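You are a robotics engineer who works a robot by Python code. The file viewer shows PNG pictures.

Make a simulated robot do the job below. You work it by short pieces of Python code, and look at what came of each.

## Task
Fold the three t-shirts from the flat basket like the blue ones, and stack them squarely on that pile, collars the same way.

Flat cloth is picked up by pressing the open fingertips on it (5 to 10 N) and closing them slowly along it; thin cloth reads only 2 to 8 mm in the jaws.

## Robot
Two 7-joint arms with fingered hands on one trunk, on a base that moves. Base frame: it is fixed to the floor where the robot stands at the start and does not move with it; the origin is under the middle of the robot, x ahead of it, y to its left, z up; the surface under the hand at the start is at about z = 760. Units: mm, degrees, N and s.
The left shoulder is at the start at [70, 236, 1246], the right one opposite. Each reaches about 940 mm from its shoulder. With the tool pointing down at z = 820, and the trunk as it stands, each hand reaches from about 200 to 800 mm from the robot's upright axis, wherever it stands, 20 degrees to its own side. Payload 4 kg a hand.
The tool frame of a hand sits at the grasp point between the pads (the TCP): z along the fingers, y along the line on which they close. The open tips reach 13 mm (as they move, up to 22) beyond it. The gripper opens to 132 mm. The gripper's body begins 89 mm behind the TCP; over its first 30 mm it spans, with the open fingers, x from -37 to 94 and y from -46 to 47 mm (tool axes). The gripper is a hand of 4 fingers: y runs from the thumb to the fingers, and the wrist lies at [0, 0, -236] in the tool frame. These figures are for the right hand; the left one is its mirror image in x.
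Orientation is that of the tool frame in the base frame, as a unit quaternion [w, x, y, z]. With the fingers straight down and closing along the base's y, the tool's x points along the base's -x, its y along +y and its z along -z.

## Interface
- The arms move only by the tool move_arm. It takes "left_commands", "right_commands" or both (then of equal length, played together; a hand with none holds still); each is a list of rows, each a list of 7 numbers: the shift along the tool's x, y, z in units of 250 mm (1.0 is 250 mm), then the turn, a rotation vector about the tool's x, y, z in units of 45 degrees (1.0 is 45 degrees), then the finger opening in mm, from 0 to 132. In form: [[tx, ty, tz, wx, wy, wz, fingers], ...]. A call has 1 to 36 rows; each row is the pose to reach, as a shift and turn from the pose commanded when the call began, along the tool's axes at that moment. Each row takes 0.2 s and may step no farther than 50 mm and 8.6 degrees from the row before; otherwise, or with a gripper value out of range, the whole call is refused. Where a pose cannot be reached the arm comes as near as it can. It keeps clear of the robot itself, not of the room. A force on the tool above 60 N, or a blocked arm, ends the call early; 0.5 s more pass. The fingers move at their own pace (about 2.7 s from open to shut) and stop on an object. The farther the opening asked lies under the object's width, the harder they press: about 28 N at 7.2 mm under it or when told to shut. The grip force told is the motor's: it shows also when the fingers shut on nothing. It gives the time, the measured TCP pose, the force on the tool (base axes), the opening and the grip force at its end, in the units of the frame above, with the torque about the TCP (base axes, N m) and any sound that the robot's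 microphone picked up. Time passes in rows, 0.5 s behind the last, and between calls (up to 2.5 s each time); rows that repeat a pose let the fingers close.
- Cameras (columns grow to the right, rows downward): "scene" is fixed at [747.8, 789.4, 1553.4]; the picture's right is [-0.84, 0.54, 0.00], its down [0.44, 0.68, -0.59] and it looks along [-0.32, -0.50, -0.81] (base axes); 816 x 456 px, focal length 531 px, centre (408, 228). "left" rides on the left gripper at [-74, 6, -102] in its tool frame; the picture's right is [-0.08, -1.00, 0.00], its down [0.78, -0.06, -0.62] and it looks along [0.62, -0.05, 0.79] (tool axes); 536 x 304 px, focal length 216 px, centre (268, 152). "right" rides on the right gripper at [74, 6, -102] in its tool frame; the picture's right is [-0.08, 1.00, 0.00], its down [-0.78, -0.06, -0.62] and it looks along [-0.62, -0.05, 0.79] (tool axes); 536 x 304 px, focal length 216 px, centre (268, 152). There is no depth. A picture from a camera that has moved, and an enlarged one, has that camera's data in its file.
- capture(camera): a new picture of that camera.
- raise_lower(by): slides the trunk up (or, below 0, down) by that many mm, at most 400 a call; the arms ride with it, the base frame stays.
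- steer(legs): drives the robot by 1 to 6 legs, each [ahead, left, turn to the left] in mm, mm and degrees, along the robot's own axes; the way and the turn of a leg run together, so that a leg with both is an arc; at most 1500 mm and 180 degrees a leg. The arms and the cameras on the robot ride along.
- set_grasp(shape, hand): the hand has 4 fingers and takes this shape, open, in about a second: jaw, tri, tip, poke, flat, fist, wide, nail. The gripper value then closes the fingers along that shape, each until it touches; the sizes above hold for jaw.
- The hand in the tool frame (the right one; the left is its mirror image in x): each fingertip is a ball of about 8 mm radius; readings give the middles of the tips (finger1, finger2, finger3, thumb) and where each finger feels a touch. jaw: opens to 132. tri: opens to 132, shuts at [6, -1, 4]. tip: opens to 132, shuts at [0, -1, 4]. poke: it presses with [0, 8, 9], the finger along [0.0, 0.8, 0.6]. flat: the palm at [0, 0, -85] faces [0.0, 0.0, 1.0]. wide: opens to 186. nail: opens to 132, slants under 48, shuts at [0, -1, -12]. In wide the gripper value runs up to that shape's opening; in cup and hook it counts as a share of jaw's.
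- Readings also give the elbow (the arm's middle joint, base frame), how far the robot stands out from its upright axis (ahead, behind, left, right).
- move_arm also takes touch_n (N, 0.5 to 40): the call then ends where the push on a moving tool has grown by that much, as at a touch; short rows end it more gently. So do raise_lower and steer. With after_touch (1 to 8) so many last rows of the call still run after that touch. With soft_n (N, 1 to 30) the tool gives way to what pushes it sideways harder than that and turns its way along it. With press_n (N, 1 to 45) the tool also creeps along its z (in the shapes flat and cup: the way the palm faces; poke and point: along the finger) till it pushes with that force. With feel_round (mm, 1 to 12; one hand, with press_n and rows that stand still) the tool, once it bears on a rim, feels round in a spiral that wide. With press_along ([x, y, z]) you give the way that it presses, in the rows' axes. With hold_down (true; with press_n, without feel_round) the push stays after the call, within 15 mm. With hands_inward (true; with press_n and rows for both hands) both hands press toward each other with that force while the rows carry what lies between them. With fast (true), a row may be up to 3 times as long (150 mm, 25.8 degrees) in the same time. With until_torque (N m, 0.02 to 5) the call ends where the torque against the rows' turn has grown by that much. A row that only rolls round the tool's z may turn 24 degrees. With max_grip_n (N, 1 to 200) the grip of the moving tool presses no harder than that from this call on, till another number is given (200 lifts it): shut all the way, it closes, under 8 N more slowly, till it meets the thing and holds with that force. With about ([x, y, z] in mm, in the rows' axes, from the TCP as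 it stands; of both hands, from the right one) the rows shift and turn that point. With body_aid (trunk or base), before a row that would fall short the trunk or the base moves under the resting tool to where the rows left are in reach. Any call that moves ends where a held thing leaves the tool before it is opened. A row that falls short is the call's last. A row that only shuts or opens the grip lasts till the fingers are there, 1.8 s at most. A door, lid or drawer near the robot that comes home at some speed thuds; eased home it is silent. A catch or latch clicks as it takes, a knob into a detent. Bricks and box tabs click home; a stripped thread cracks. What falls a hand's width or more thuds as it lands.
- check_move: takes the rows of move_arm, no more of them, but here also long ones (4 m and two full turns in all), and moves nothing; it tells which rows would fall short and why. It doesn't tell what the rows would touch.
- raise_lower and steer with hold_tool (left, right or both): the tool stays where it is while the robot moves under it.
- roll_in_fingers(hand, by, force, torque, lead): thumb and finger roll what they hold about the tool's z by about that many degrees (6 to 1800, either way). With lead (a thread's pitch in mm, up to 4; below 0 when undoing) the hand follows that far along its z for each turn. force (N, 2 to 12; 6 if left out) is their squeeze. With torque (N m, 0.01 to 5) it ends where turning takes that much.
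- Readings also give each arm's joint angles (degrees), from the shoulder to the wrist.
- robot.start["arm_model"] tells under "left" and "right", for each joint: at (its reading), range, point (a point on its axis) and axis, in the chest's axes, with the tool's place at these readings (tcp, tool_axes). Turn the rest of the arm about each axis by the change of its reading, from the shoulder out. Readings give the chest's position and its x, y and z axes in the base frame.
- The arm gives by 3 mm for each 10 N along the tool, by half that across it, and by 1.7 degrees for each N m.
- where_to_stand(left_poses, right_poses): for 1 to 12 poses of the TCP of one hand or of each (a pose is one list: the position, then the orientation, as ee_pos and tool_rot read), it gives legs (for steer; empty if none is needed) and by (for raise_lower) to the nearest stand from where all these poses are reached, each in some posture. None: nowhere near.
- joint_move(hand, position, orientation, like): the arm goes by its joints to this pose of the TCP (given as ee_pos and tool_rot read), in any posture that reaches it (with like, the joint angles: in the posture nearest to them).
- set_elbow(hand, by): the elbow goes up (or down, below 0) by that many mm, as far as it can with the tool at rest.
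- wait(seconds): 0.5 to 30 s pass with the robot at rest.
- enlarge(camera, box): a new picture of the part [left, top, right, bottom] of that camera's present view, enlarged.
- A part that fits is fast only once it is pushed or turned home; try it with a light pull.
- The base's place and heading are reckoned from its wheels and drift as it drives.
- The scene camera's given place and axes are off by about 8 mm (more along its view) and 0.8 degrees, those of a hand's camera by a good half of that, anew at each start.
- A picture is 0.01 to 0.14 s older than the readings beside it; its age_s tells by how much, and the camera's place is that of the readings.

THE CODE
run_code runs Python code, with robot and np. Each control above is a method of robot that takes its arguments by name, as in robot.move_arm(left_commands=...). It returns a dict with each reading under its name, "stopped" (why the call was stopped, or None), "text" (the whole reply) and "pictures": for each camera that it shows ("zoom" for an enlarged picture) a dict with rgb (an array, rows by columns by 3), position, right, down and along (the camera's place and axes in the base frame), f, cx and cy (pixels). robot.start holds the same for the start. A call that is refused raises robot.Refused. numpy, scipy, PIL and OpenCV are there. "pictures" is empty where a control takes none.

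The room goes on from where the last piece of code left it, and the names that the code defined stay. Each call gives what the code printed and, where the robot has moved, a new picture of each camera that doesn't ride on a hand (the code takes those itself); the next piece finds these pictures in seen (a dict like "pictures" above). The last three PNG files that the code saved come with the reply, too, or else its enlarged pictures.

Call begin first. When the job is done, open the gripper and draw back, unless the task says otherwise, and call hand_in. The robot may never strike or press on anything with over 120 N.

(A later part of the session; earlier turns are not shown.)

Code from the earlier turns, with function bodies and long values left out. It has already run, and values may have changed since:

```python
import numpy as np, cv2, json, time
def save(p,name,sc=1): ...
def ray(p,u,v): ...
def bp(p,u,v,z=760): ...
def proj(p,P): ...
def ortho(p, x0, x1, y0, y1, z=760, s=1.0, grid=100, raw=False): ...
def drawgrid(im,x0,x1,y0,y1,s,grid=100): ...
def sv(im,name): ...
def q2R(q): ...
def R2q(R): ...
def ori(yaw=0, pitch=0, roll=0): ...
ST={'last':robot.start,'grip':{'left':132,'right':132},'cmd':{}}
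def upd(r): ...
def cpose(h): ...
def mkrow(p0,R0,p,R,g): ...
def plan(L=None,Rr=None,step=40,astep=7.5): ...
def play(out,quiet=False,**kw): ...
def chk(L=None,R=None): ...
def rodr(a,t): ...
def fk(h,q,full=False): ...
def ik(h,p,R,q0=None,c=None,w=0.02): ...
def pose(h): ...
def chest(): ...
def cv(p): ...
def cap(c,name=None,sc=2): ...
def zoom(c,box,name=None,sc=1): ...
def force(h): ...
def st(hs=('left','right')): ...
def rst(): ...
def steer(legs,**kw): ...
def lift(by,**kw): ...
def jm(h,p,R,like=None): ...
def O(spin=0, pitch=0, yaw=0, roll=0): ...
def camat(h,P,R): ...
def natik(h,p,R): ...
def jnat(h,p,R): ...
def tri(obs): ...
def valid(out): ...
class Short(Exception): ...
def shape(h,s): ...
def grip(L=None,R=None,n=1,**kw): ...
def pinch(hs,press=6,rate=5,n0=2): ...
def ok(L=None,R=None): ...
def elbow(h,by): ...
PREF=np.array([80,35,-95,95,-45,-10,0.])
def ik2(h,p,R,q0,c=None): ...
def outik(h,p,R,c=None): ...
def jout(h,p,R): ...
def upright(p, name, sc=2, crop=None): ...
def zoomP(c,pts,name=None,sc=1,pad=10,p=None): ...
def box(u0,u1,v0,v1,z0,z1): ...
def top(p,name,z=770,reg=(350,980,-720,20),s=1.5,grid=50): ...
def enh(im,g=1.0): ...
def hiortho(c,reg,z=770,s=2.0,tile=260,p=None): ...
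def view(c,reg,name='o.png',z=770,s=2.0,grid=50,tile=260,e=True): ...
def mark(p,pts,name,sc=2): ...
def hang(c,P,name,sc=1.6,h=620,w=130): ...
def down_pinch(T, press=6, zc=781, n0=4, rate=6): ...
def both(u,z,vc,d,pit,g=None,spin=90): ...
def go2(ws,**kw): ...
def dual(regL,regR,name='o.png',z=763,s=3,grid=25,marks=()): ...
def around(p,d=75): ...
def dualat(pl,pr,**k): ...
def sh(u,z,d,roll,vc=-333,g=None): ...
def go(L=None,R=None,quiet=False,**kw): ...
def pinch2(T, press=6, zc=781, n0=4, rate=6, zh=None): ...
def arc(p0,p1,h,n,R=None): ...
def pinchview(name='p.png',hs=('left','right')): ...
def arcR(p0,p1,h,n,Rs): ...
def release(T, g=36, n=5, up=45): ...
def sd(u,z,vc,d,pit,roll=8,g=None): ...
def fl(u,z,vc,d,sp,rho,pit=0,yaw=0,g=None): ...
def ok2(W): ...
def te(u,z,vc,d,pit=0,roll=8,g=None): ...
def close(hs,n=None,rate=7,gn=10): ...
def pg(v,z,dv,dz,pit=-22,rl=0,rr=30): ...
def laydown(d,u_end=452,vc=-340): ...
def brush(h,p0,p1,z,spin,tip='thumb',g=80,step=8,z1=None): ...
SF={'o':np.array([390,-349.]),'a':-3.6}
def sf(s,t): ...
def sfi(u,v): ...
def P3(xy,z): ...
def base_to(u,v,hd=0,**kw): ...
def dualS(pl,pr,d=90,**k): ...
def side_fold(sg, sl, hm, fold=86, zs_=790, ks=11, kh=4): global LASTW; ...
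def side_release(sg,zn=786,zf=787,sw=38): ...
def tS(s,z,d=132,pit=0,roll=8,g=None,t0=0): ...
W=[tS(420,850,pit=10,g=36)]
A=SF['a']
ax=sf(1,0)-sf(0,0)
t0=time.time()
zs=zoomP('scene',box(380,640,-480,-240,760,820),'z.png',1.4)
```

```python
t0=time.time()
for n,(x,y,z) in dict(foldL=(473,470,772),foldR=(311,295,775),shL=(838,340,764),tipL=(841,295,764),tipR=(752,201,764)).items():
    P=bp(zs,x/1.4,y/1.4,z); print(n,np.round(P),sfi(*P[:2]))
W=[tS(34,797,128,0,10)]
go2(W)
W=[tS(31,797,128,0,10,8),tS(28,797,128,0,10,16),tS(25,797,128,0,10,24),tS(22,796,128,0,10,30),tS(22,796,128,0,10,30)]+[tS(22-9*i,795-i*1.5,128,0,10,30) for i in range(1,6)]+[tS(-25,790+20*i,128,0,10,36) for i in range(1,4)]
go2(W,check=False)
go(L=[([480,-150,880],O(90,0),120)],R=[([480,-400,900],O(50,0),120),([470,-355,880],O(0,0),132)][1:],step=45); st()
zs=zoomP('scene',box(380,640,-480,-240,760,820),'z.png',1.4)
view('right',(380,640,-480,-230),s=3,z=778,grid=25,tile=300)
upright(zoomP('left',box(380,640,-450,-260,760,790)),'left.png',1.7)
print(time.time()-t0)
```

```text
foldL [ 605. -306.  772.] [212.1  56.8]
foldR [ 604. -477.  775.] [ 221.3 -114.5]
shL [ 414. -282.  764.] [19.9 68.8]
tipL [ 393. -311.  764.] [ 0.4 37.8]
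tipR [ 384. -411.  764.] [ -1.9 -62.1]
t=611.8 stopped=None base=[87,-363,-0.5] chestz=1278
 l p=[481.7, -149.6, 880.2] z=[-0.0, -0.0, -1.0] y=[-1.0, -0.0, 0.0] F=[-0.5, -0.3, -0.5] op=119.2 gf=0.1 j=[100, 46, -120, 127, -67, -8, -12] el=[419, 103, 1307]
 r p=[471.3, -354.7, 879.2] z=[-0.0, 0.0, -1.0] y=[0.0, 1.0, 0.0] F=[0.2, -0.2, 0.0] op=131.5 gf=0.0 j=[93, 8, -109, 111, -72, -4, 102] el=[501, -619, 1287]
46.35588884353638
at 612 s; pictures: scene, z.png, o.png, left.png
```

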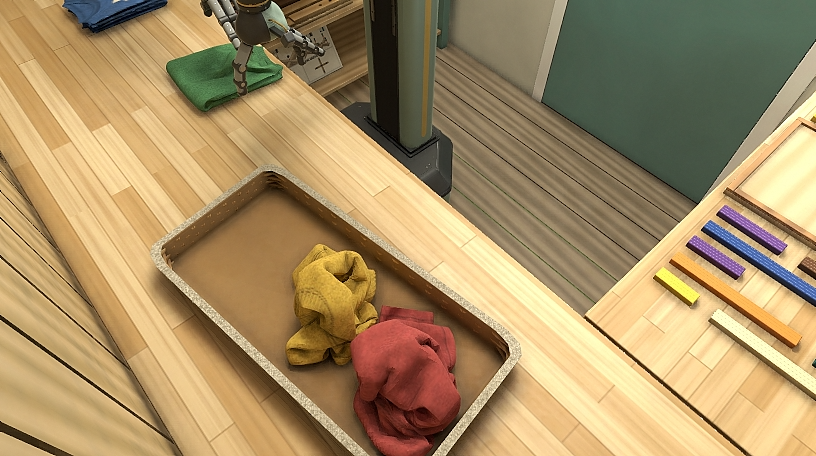

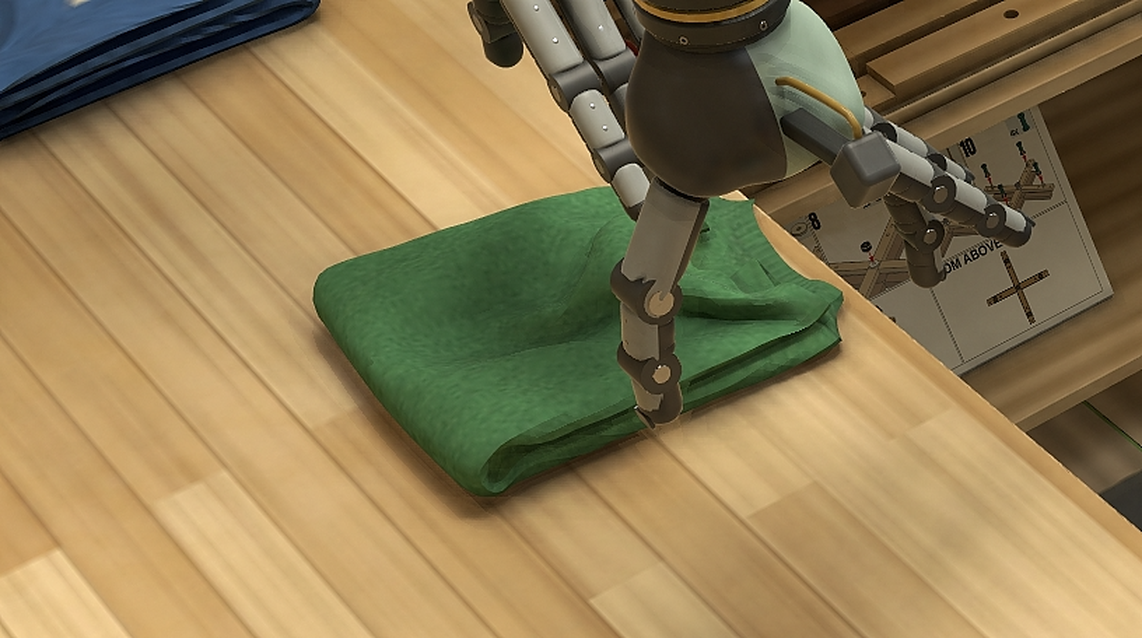

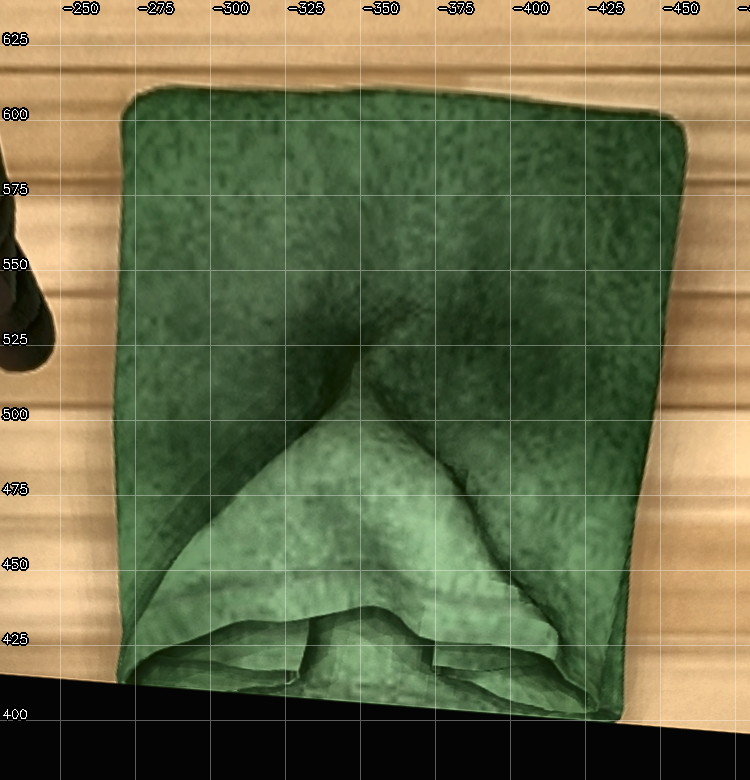

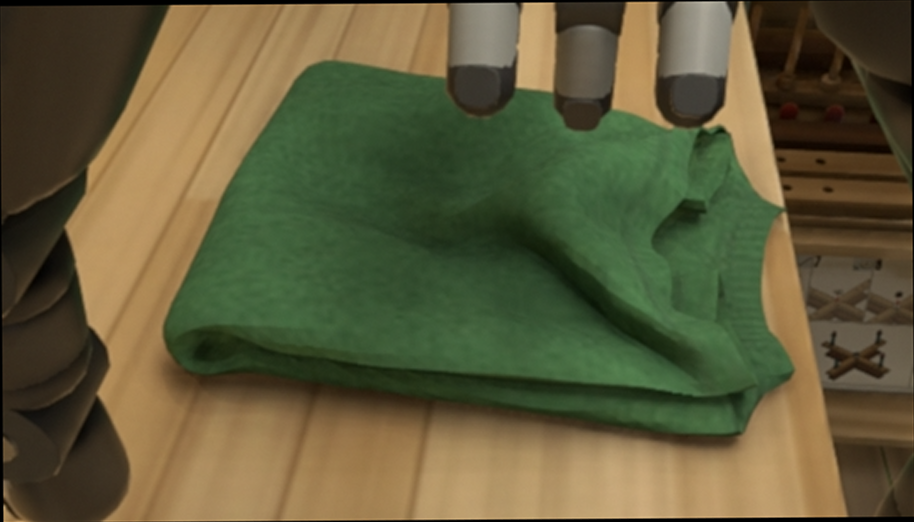

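```python
t0=time.time()
go(L=[([500,-80,930],O(90,0),60)],R=[([480,-355,880],O(-45,0),100)],step=45)
shape('right','jaw'); ST['grip']['right']=100
Rk=O(-90+A,0)
print(ok(R=[([480,-352,840],Rk),([480,-352,795],Rk)]))
go(R=[([478,-354,840],Rk,100),([478,-354,805],Rk,100)],step=30)
r=go(R=[([478,-354,785],Rk,100)],step=4,touch_n=1.5,quiet=True); st(['right'])
print(time.time()-t0)
```

```text
right hand would fall short: row 6, 7, 8, 9 (row 6: joint 5, 7 at its end (1 is at the shoulder); short by 5.0 mm and 7.0 degrees; another posture of the arm reaches the 
Traceback (most recent call last):
  File "code102", line 7, in <module>
    go(R=[([478,-354,840],Rk,100),([478,-354,805],Rk,100)],step=30)
    ~~^^^^^^^^^^^^^^^^^^^^^^^^^^^^^^^^^^^^^^^^^^^^^^^^^^^^^^^^^^^^^
  File "code47", line 4, in go
    r=_go(L=L,R=R,quiet=quiet,**kw)
  File "code10", line 8, in go
    raise Short(r['text'].split('\n')[0][:400]+' || '+' '.join(l[:400] for l in r['text'].split('\n')[1:] if 'fall short' in l))
Short: right hand would fall short: row 6, 7, 8, 9 (row 6: joint 5, 7 at its end (1 is at the shoulder); short by 5.0 mm and 7.0 degrees; another posture of the arm reaches the last pose; with body_aid the robot looks for a place from which the rows are in reach) ||
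at 615 s; pictures: scene
```

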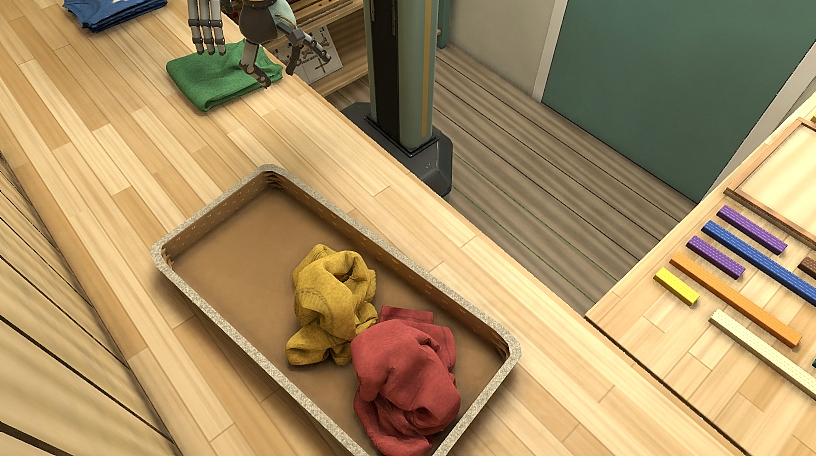

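```python
t0=time.time()
Rk=O(90+A,0)
go(R=[([535,-357,850],Rk,20),([535,-357,803],Rk,20)],step=30)
r=go(R=[([535,-357,780],Rk,20)],step=4,touch_n=1.5,quiet=True); st(['right'])
z0=max(pose('right')[0][2]+4,789)
go(R=[([535,-357,z0],Rk,20),([400,-349,z0-1],Rk,20)],step=10); st(['right'])
go(R=[([395,-349,z0+30],Rk,20),([470,-355,880],O(0,0),132)],step=45)
zs=zoomP('scene',box(380,640,-480,-240,760,820),'z.png',1.3)
view('right',(380,640,-480,-230),s=3,z=778,grid=25,tile=300)
print(time.time()-t0)
```

```text
t=621.8 stopped=stopped in row 6 (right hand): the force on the tool changed by as much as was asked; the commanded pose now lies on the row's line, as far along as the tool got base=[87,-363,-0.5] chestz=1289
 r p=[535.4, -357.1, 784.3] z=[-0.0, 0.0, -1.0] y=[-1.0, 0.07, 0.0] F=[0.2, -0.4, 2.2] op=19.0 gf=0.0 j=[90, 1, -127, 91, -52, -1, 3] el=[502, -586, 1270]
t=625.5 stopped=None base=[87,-363,-0.5] chestz=1289
 r p=[399.5, -349.3, 787.2] z=[-0.0, 0.0, -1.0] y=[-1.0, 0.06, 0.0] F=[0.2, -0.2, 0.3] op=19.5 gf=0.0 j=[88, -2, -126, 111, -57, -15, 22] el=[501, -565, 1256]
88.50168418884277
at 629 s; pictures: scene, z.png, o.png
```

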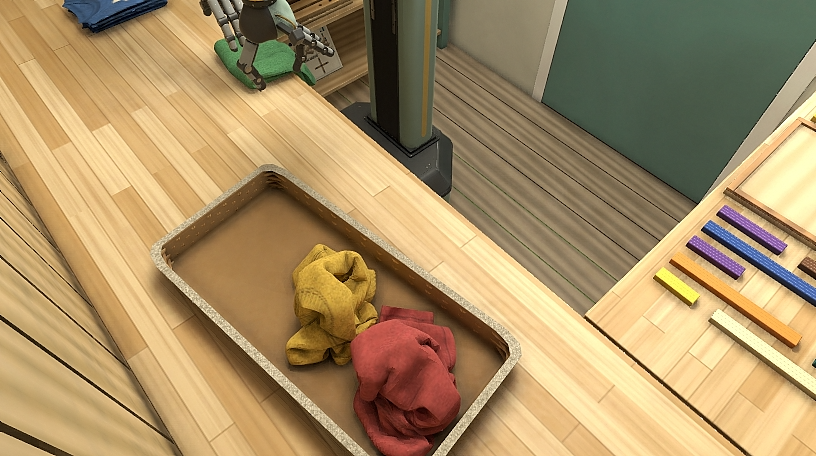

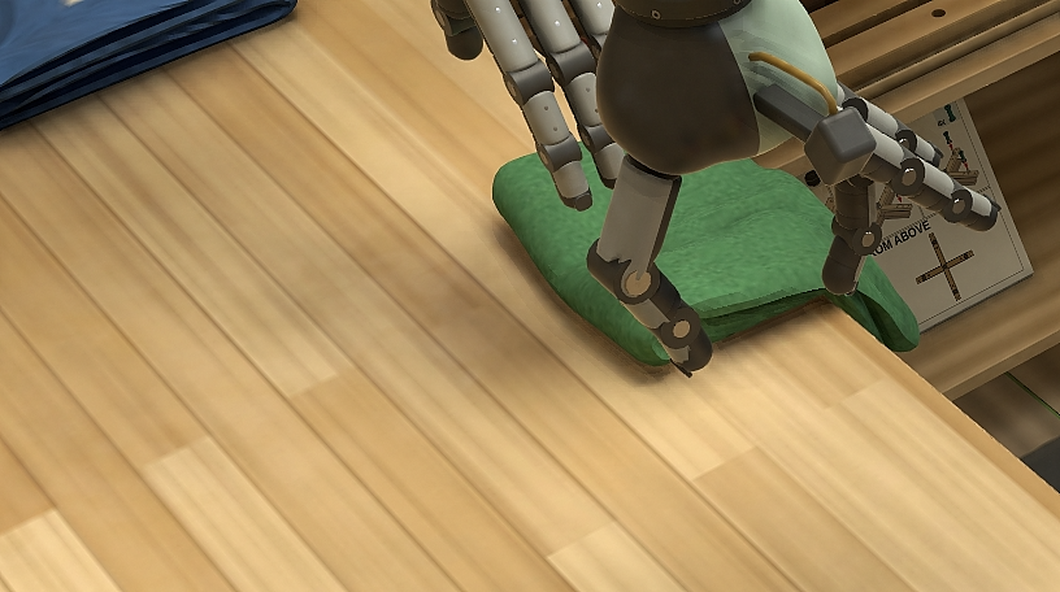

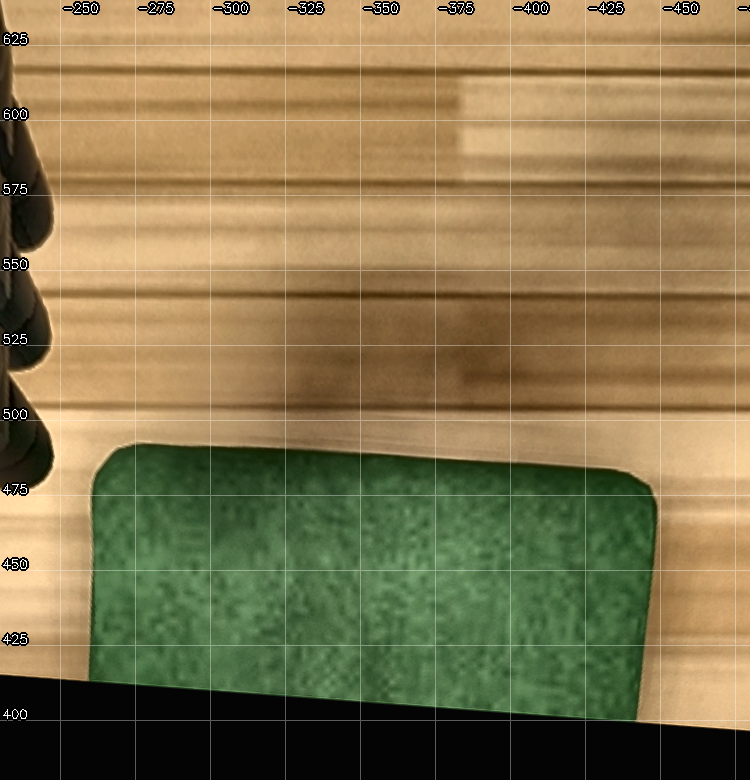

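```python
t0=time.time()
go(R=[([440,-351,830],O(A,0),90),([440,-351,800],O(A,0),90)],step=30)
r=go(R=[([440,-351,776],O(A,0),90)],step=4,touch_n=2,quiet=True); st(['right'])
z0=pose('right')[0][2]
go(R=[([440,-351,z0],O(A,0),90),([510,-353,z0],O(0,0),90)],step=8); st(['right'])
zs=zoomP('scene',box(320,580,-480,-240,740,800),'z.png',1.3)
upright(zoomP('left',box(320,580,-450,-260,740,790)),'left.png',1.7)
print(time.time()-t0)
```

```text
t=631.6 stopped=stopped in row 6 (right hand): the force on the tool changed by as much as was asked; the commanded pose now lies on the row's line, as far along as the tool got base=[87,-363,-0.5] chestz=1288
 r p=[440.9, -350.9, 786.7] z=[-0.0, 0.0, -1.0] y=[0.06, 1.0, 0.0] F=[-0.5, 0.3, 1.2] op=71.7 gf=0.9 j=[81, 5, -117, 105, -65, -16, 101] el=[497, -603, 1222]
t=634.2 stopped=None base=[87,-363,-0.5] chestz=1288
 r p=[510.2, -353.0, 786.8] z=[-0.0, -0.01, -1.0] y=[-0.0, 1.0, -0.01] F=[-0.2, -0.3, 1.6] op=71.4 gf=0.5 j=[83, 5, -116, 94, -64, -9, 88] el=[499, -604, 1230]
54.886070013046265
at 634 s; pictures: scene, z.png, left.png
```

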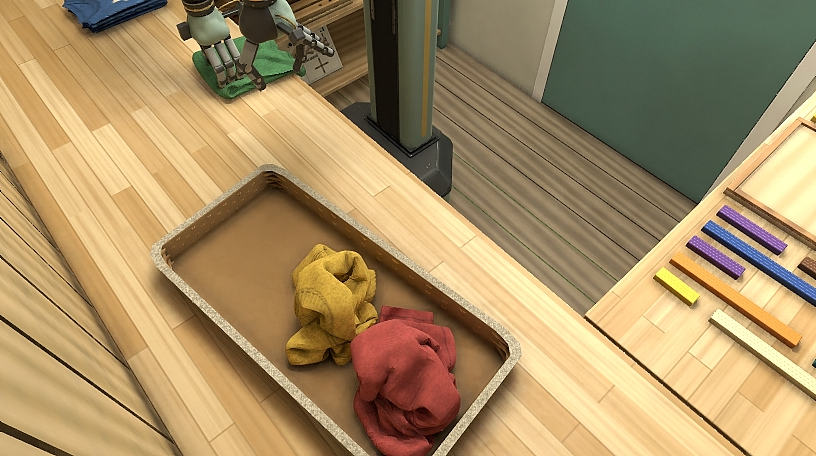

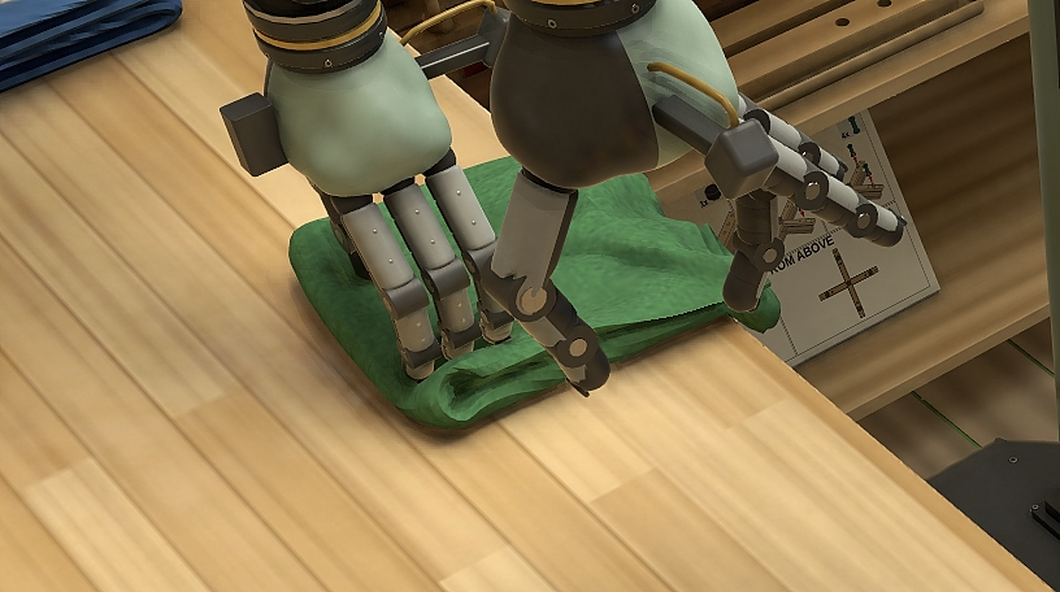

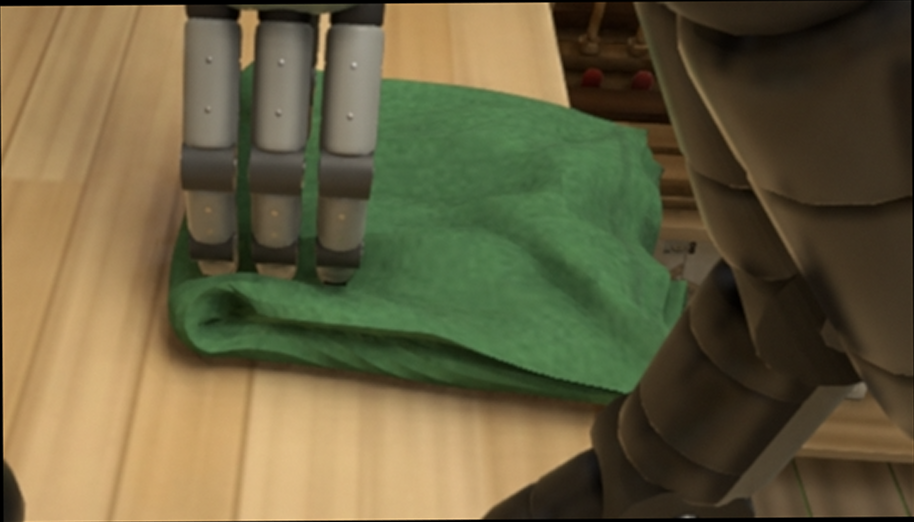

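```python
go(R=[([510,-353,830],O(0,0),80)],step=15,check=False)
VC=-353
def HZ(u,z,vc,d,pit=-90,yaw=15,g=None):
    # hands pitched forward, thumbs up, wrists leaning outward by yaw
    return ([u,vc+d/2,z],O(90,pit,0,roll=-yaw),g),([u,vc-d/2,z],O(90,pit,0,roll=yaw),g)
for bu in(-100,-200,-300):
  for cz in(1050,1150,1250):
    c=(np.array([bu+4,VC,cz]),np.eye(3)); q=PREF.copy(); o=[]
    for u,z,pit in((430,1000,-20),(430,950,-50),(365,760,-90),(290,760,-90)):
        w=HZ(u,z,VC,124,pit)[0]; x=ik2('left',w[0],w[1],q,c); q=x[0]; o.append('%s e%d'%(np.round(q).astype(int).tolist(),x[1]+x[2]))
    print(bu,cz,' '.join(o))
for bu,bv,cz in((180,-540,1250),(220,-540,1250),(180,-540,1150)):
    c=(np.array([bu+4,bv,cz]),np.eye(3))
    for u,z,pit in((470,1040,0),(660,825,0),(660,825,15)):
        w=HZ(u,z,-790,124,pit); print(bu,bv,cz,u,z,pit,[(np.round(x[0]).astype(int).tolist(),round(x[1]+x[2])) for h,k in(('left',0),('right',1)) for x in[ik2(h,w[k][0],w[k][1],PREF.copy(),c)]])
```

```text
-100 1050 [136, 33, -106, 112, -65, 22, -7] e0 [107, 37, -82, 135, -84, -27, 1] e5 [95, 7, -147, 132, -33, -115, -5] e14 [92, 5, -147, 135, -27, -115, -12] e62
-100 1150 [123, 35, -105, 118, -63, 7, -6] e0 [86, 37, -80, 135, -84, -46, -5] e5 [79, 5, -147, 116, -46, -115, 7] e19 [79, 6, -147, 126, -37, -115, -4] e42
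-100 1250 [107, 36, -105, 119, -62, -7, -10] e0 [75, 43, -93, 131, -50, -61, -35] e0 [62, 0, -147, 92, -61, -115, 24] e19 [62, 2, -147, 103, -49, -115, 9] e40
-200 1050 [129, 25, -109, 89, -65, 24, -22] e0 [116, 37, -101, 118, -60, -25, -18] e0 [91, 10, -140, 116, -65, -110, 21] e0 [94, 7, -147, 129, -37, -115, -1] e6
-200 1150 [117, 29, -106, 95, -63, 11, -22] e0 [98, 39, -97, 118, -54, -39, -28] e0 [78, 2, -147, 97, -70, -112, 34] e0 [79, 5, -147, 112, -50, -115, 12] e12
-200 1250 [103, 30, -103, 97, -61, -1, -25] e0 [79, 41, -95, 114, -38, -49, -49] e0 [59, -4, -147, 70, -84, -114, 51] e14 [62, 0, -147, 87, -67, -115, 31] e12
-300 1050 [122, 11, -113, 56, -67, 31, -40] e0 [108, 33, -97, 97, -54, -21, -36] e0 [43, 35, -89, 101, 53, -30, -140] e0 [32, 37, -86, 113, 61, -27, -155] e0
-300 1150 [111, 17, -106, 65, -65, 17, -39] e0 [94, 34, -95, 98, -46, -31, -44] e0 [35, 28, -88, 84, 54, -18, -135] e0 [25, 32, -85, 96, 60, -15, -147] e0
-300 1250 [99, 20, -100, 67, -62, 6, -42] e0 [80, 34, -94, 94, -33, -36, -58] e0 [29, 17, -87, 58, 56, -5, -125] e0 [20, 22, -84, 72, 60, -4, -136] e0
180 -540 1250 470 1040 0 [([119, -7, -95, 114, -57, 14, 39], 0), ([161, 80, -147, 135, -84, 34, -38], 34)]
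180 -540 1250 660 825 0 [([81, -7, -101, 71, -63, -2, -12], 0), ([82, 63, -102, 101, -63, 5, -53], 0)]
180 -540 1250 660 825 15 [([82, -14, -106, 52, -65, 22, -18], 0), ([90, 51, -114, 86, -69, 23, -53], 0)]
220 -540 1250 470 1040 0 [([121, -10, -92, 119, -56, 13, 46], 0), ([159, 78, -147, 135, -84, 37, -39], 59)]
220 -540 1250 660 825 0 [([81, -6, -102, 80, -62, -5, -5], 0), ([80, 69, -100, 110, -63, 2, -51], 0)]
220 -540 1250 660 825 15 [([81, -10, -104, 65, -64, 16, -11], 0), ([89, 57, -113, 95, -69, 19, -50], 0)]
180 -540 1150 470 1040 0 [([132, -3, -89, 111, -56, 29, 39], 0), ([170, 68, -140, 135, -84, 49, -31], 36)]
180 -540 1150 660 825 0 [([96, -6, -103, 80, -63, 9, -1], 0), ([103, 65, -111, 108, -69, 14, -46], 0)]
180 -540 1150 660 825 15 [([96, -11, -106, 63, -64, 31, -8], 0), ([108, 52, -123, 93, -73, 31, -49], 0)]
at 635 s; pictures: scene
```

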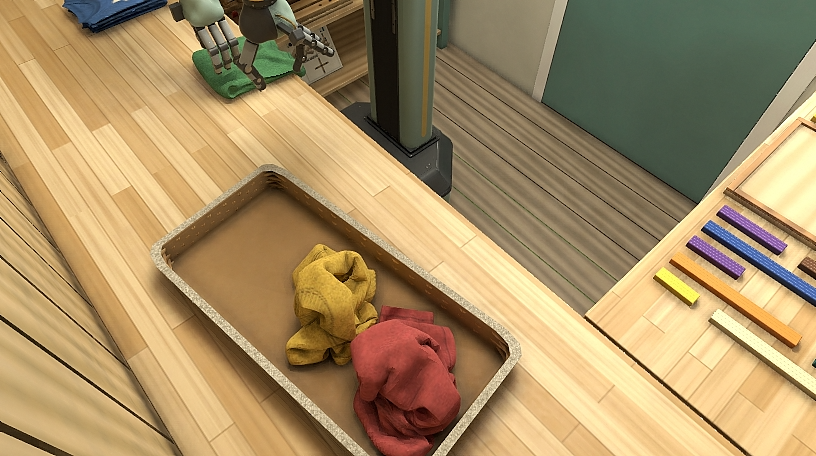

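```python
t0=time.time()
shape('right','tip'); ST['grip']['right']=70
go2([HZ(620,950,VC,260,-35,8,70)],step=45)
base_to(-300,VC); lift(-120); st()
W=[HZ(270,800,VC,200,-70,12,70),HZ(270,765,VC,130,-90,15,70)]
print(ok2(W)); go2(W,step=40); st()
a=cap('left'); b=cap('right'); upright(a,'left.png',1.7); upright(b,'right.png',1.7)
zs=zoomP('scene',box(250,580,-480,-240,740,800),'z.png',1.3)
print(time.time()-t0)
```

```text
t=644.6 stopped=None base=[-296,-350,-0.2] chestz=1167
 l p=[240.9, -211.8, 831.1] z=[0.56, -0.14, -0.82] y=[-0.82, -0.0, -0.57] F=[-0.5, 0.6, -0.1] op=69.1 gf=0.1 j=[98, 44, -115, 127, -54, -39, -18] el=[47, 102, 1190]
 r p=[237.0, -476.1, 831.0] z=[0.57, 0.13, -0.81] y=[-0.82, 0.01, -0.58] F=[0.3, 0.3, 0.4] op=69.9 gf=0.0 j=[108, 35, -126, 127, -48, -38, -11] el=[62, -770, 1238]
ok
t=647.8 stopped=None base=[-296,-350,-0.2] chestz=1166
 l p=[271.7, -284.7, 764.7] z=[0.97, -0.26, 0.0] y=[0.0, 0.0, -1.0] F=[0.7, 0.2, 0.7] op=69.4 gf=0.0 j=[45, 28, -121, 93, 84, -29, -139] el=[-5, 26, 931]
 r p=[268.9, -416.7, 765.7] z=[0.97, 0.26, -0.01] y=[-0.0, -0.01, -1.0] F=[0.7, -0.2, -0.2] op=69.9 gf=0.0 j=[47, 27, -123, 93, 84, -30, -138] el=[-6, -726, 937]
20.702303171157837
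at 648 s; pictures: scene, left.png, right.png, z.png
```

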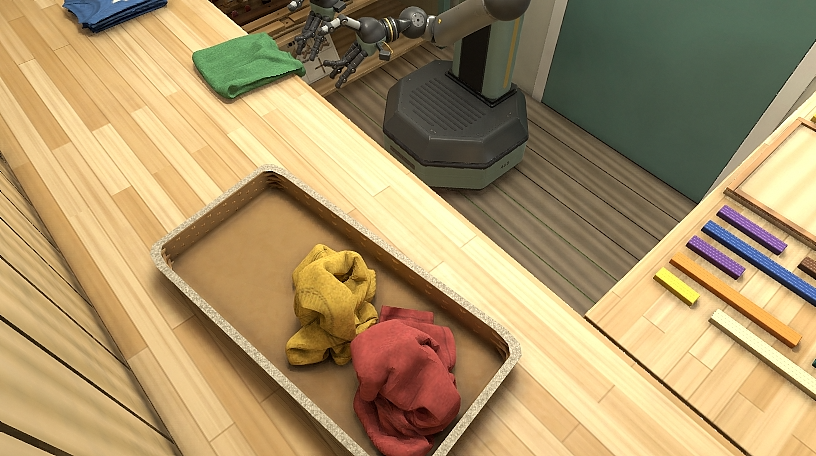

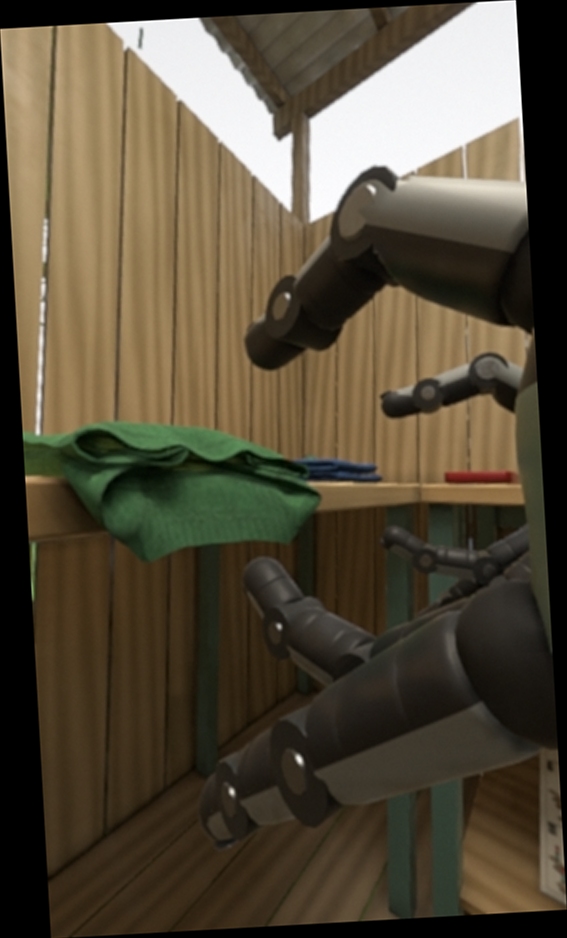

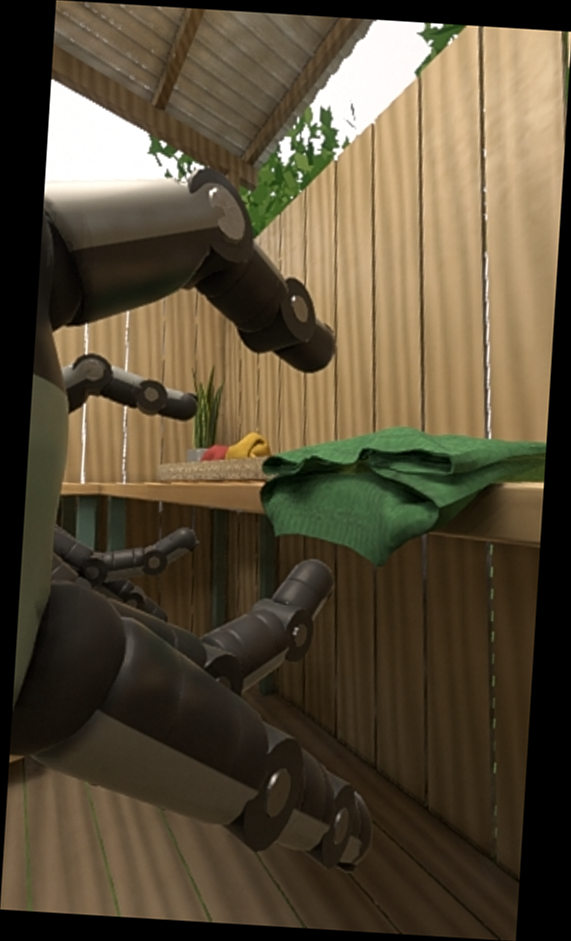

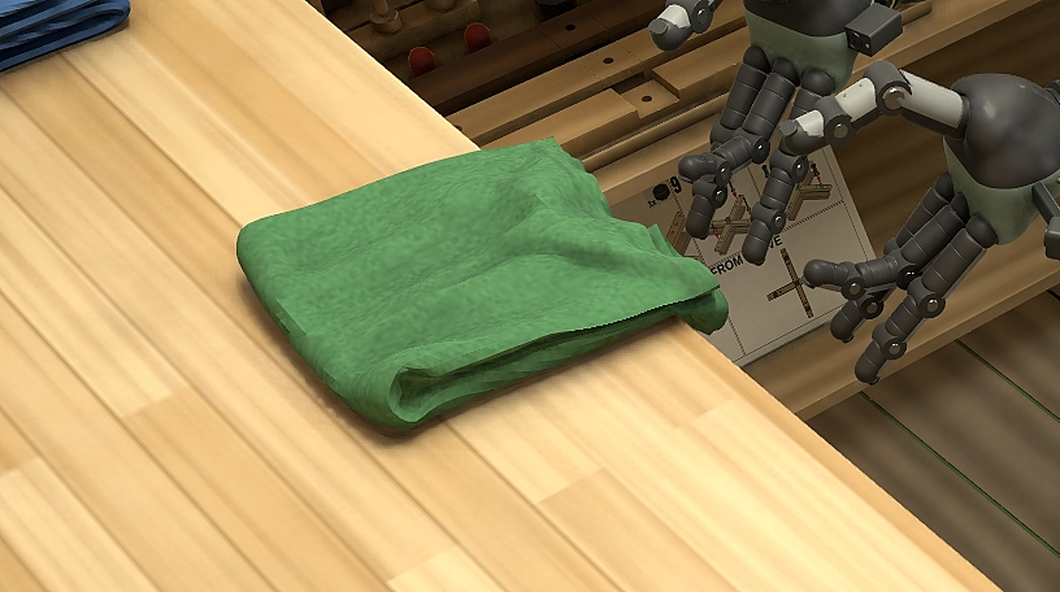

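```python
qa=upright(a,None,1.7); qb=upright(b,None,1.7)
print('tipL',tri([(qa,150,560),(qb,275,535)]))
print('tipR',tri([(qa,287,543),(qb,380,566)]))
print('hemL',tri([(qa,68,438),(qb,264,465)]), tri([(qb,264,465),(zs,718/1.3,285/1.3)]))
print('hemR',tri([(qa,305,475),(qb,452,462)]), tri([(qb,452,462),(zs,553/1.3,138/1.3)]))
print('shL',tri([(qa,100,520),(qb,261,497)]),'shR',tri([(qa,320,497),(qb,438,512)]))
print('edge',[np.round(tri([(qa,x,y),(qb,x2,y2)])[0]) for x,y,x2,y2 in[(186,455,356,460)]])
za=zoomP('left',box(330,390,-450,-260,720,790),pad=3); zb=zoomP('right',box(330,390,-450,-260,720,790),pad=3)
qa2=upright(za,None,2); qb2=upright(zb,None,2)
def mk(q,pts):
    im=enh(q['rgb'].copy())
    for P in pts:
        uv,_=proj(q,P); cv2.drawMarker(im,(int(uv[0]),int(uv[1])),(255,0,255),cv2.MARKER_CROSS,12,1)
    return im
pts=[[383,v,760] for v in range(-500,-200,20)]
ia=mk(qa2,pts); ib=mk(qb2,pts); h=min(ia.shape[0],ib.shape[0]); sv(np.hstack([ia[h//2-260:h//2+260],ib[h//2-260:h//2+260]]),'p.png')
```

```text
tipL (array([ 347.75414531, -289.55085103,  724.16369347]), [[0.2, 1.4], [0.2, -0.9]])
tipR (array([ 342.22659445, -391.42534682,  719.88558039]), [[0.3, 1.5], [0.3, -2.0]])
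hemL (array([ 359.27561513, -256.56274736,  779.02900678]), [[-0.2, 2.8], [-0.1, -1.4]]) (array([ 359.40002724, -263.48608926,  778.03839534]), [[4.6, -0.6], [5.6, 0.2]])
hemR (array([ 350.63012635, -426.31628604,  769.84530876]), [[0.1, -1.6], [0.1, 2.8]]) (array([ 356.86375275, -428.67587042,  776.58365535]), [[11.8, -11.4], [7.4, 7.9]])
shL (array([ 349.86618946, -266.33956029,  748.2423326 ]), [[0.0, -7.1], [-0.3, 3.8]]) shR (array([ 337.37127829, -426.8286358 ,  750.22869596]), [[0.1, 1.9], [0.0, -3.3]])
edge [array([ 384., -338.,  779.])]
at 648 s; pictures: p.png
```

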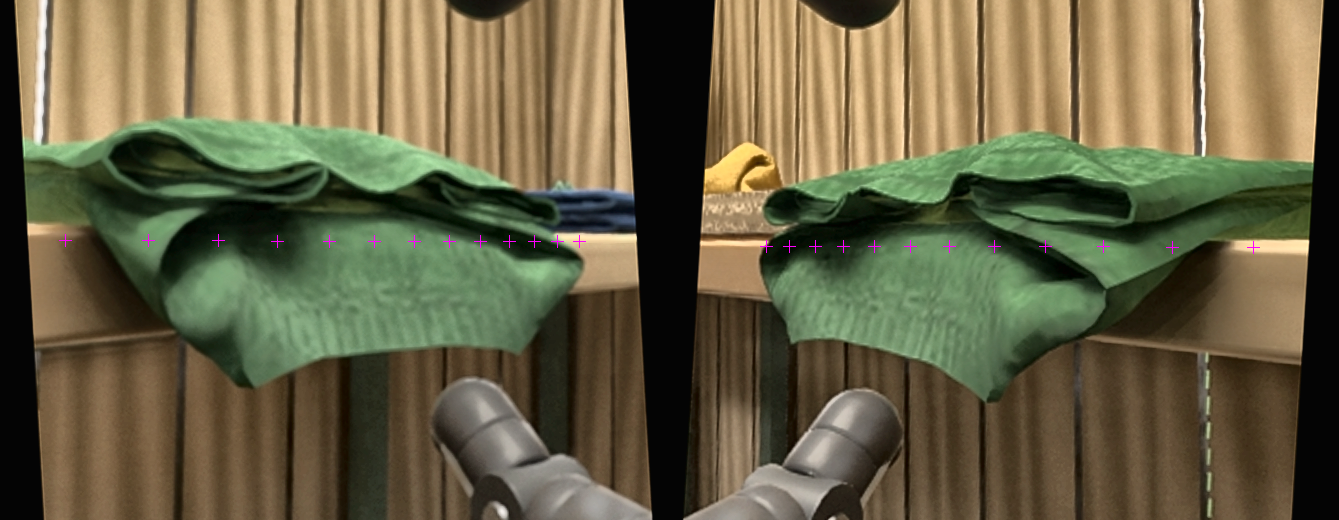

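```python
t0=time.time(); VC=-342
W=[HZ(300,753,VC,126,-90,15,86),HZ(300,753,VC,126,-90,15,86),HZ(397,753,VC,126,-90,15,86)]
print(ok2(W+[HZ(397,735,VC,126,-90,15,86)]))
go2(W[:1]); grip(L=86,R=86)
r=go2(W[2:],step=5,touch_n=4,quiet=True); st()
def sideview(name='p.png',reg=(330,420,-450,-240,690,810)):
    ims=[]
    for h in('left','right'):
        q=upright(zoomP(h,box(*reg),pad=3),None,1.6); ims.append(q['rgb'])
    h=min(i.shape[0] for i in ims); k=min(300,h//2)
    sv(np.hstack([i[i.shape[0]//2-k:i.shape[0]//2+k] for i in ims]),name)
sideview()
print(time.time()-t0)
```

```text
ok
t=653.9 stopped=None base=[-296,-350,-0.2] chestz=1166
 l p=[399.1, -278.6, 751.8] z=[0.97, -0.26, 0.0] y=[0.0, 0.0, -1.0] F=[0.4, 0.0, 0.5] op=81.5 gf=0.0 j=[45, 26, -104, 73, 60, -22, -122] el=[0, 7, 932]
 r p=[397.1, -403.1, 752.8] z=[0.97, 0.26, -0.01] y=[-0.0, -0.01, -1.0] F=[1.1, 0.5, -0.5] op=83.8 gf=0.1 j=[46, 22, -105, 72, 59, -24, -122] el=[6, -693, 929]
21.760129928588867
at 654 s; pictures: scene, p.png
```

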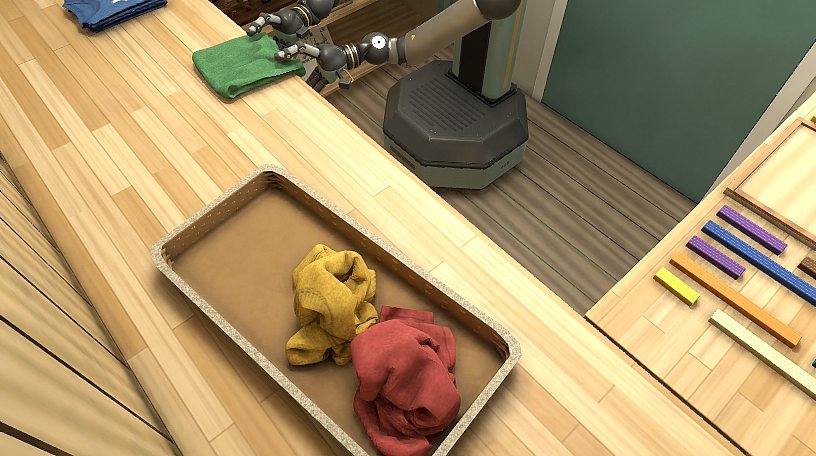

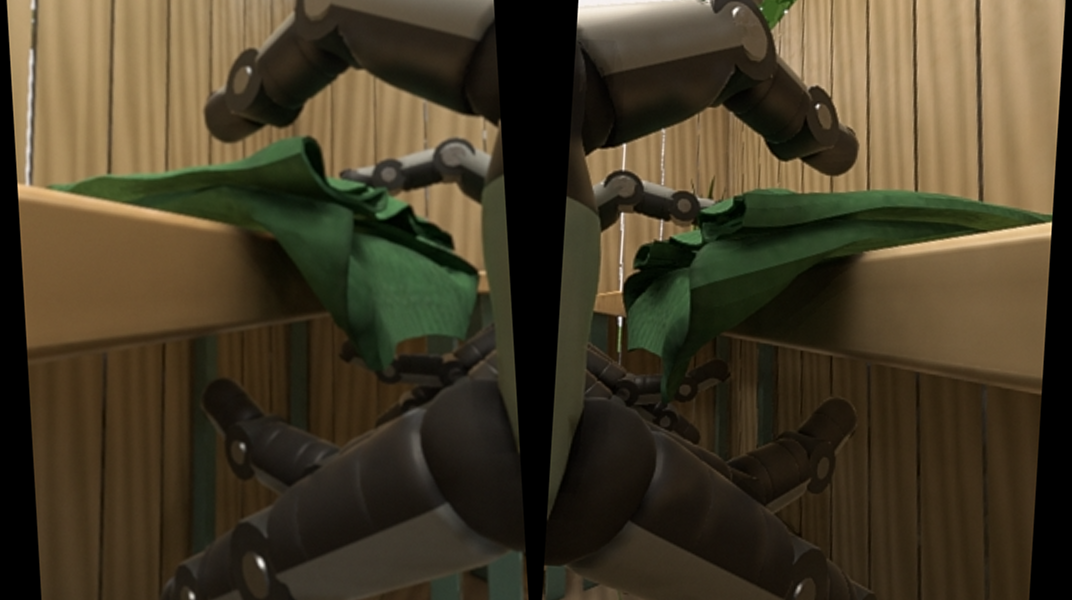

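```python
t0=time.time()
r=go2([HZ(397,726,VC,126,-90,15,86)],step=4,touch_n=2,quiet=True); st()
z0=(pose('left')[0][2]+pose('right')[0][2])/2
go2([HZ(397,z0,VC,126,-90,15,86),HZ(364,z0,VC,126,-90,15,86)],step=6); st()
sideview()
zs=zoomP('scene',box(300,580,-480,-240,740,800),'z.png',1.2)
print(time.time()-t0)
```

```text
t=655.8 stopped=None base=[-296,-350,-0.2] chestz=1166
 l p=[398.3, -276.8, 726.1] z=[0.97, -0.26, 0.0] y=[0.0, 0.0, -1.0] F=[0.1, -0.3, 1.8] op=82.0 gf=0.0 j=[42, 23, -103, 66, 60, -20, -119] el=[-3, -11, 916]
 r p=[396.3, -403.7, 725.3] z=[0.97, 0.26, -0.01] y=[-0.0, -0.01, -1.0] F=[0.9, 0.3, 1.5] op=83.8 gf=0.1 j=[43, 20, -105, 65, 59, -21, -119] el=[-3, -678, 914]
t=657.9 stopped=None base=[-296,-350,-0.2] chestz=1166
 l p=[365.8, -278.6, 725.2] z=[0.97, -0.26, 0.0] y=[0.0, 0.01, -1.0] F=[-0.1, -1.5, 0.8] op=84.8 gf=0.1 j=[41, 25, -106, 72, 64, -22, -123] el=[-11, 1, 914]
 r p=[362.8, -404.1, 725.2] z=[0.97, 0.26, 0.0] y=[0.0, 0.0, -1.0] F=[-0.2, 0.3, 0.5] op=86.2 gf=0.0 j=[42, 22, -108, 71, 64, -23, -123] el=[-14, -688, 913]
40.029226541519165
at 659 s; pictures: scene, p.png, z.png
```

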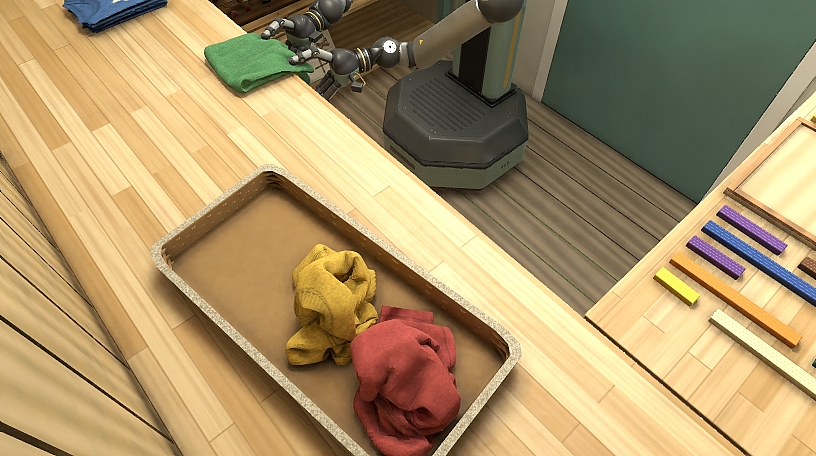

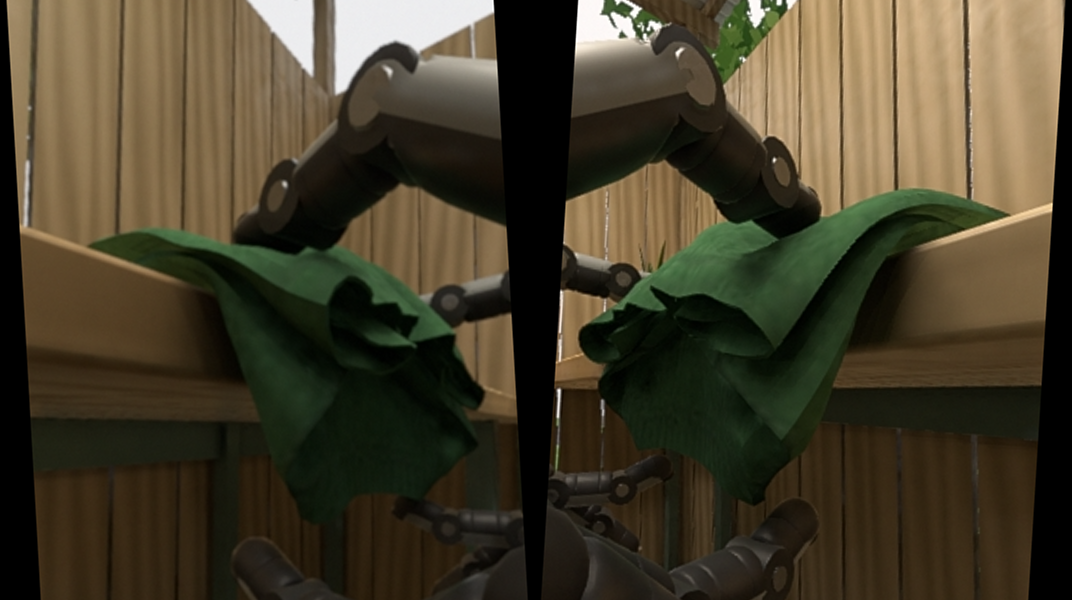

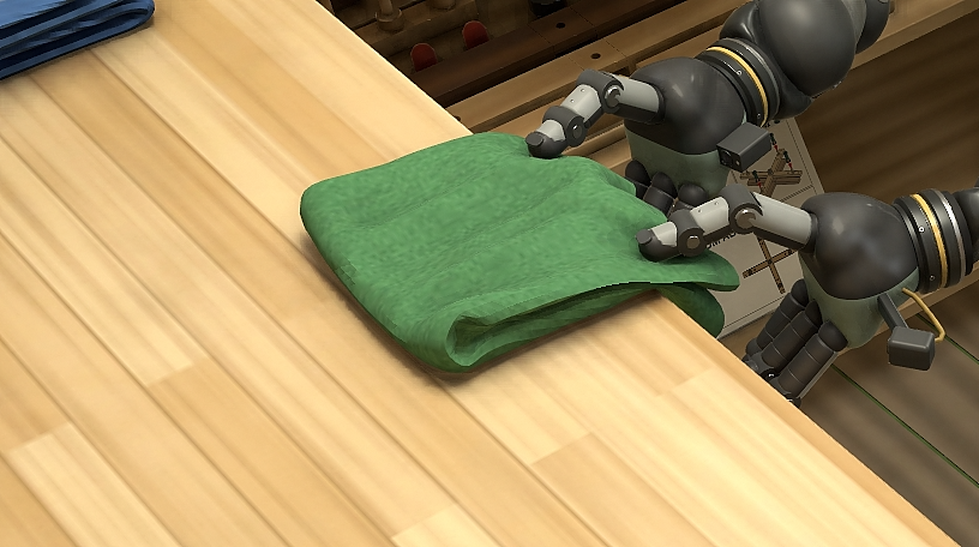

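```python
t0=time.time()
def scoop(VC,d=126,ug=351):
    ks=[(364,731,86),(364,737,86),(363,741,76),(362,745,66),(360,750,56),(357,754,46),(355,758,36),(ug+1,762,26),(ug,765,17),(ug,767,8),(ug,767,0),(ug,767,0),(ug,767,0),(ug,767,0)]
    return go2([HZ(u,z,VC,d,-90,15,g) for u,z,g in ks],check=False,max_grip_n=15)
r=scoop(VC); st(); print(r['left_fingertips'],r['right_fingertips'])
sideview(reg=(300,420,-450,-240,710,810))
zs=zoomP('scene',box(300,580,-480,-240,740,800),'z.png',1.2)
print(time.time()-t0)
```

```text
t=662.2 stopped=None base=[-296,-350,-0.2] chestz=1166
 l p=[353.0, -278.2, 766.2] z=[0.97, -0.26, 0.0] y=[0.0, 0.0, -1.0] F=[0.0, -1.0, 0.6] op=14.1 gf=15.0 j=[44, 30, -106, 84, 66, -25, -130] el=[-7, 26, 931]
 r p=[349.3, -402.5, 766.4] z=[0.96, 0.26, 0.0] y=[0.0, 0.0, -1.0] F=[-0.1, -0.4, -0.7] op=9.5 gf=14.9 j=[45, 26, -108, 83, 66, -26, -130] el=[-4, -714, 928]
[[-23.2, 79.8, 2.9], [1.0, 8.6, 1.6], [23.1, 78.2, 3.3], [0.2, -14.4, 1.8]] [[22.0, 81.3, 2.4], [-0.2, 9.6, 2.5], [-23.2, 84.0, 1.6], [0.2, -12.6, 3.1]]
25.06728959083557
at 662 s; pictures: scene, p.png, z.png
```

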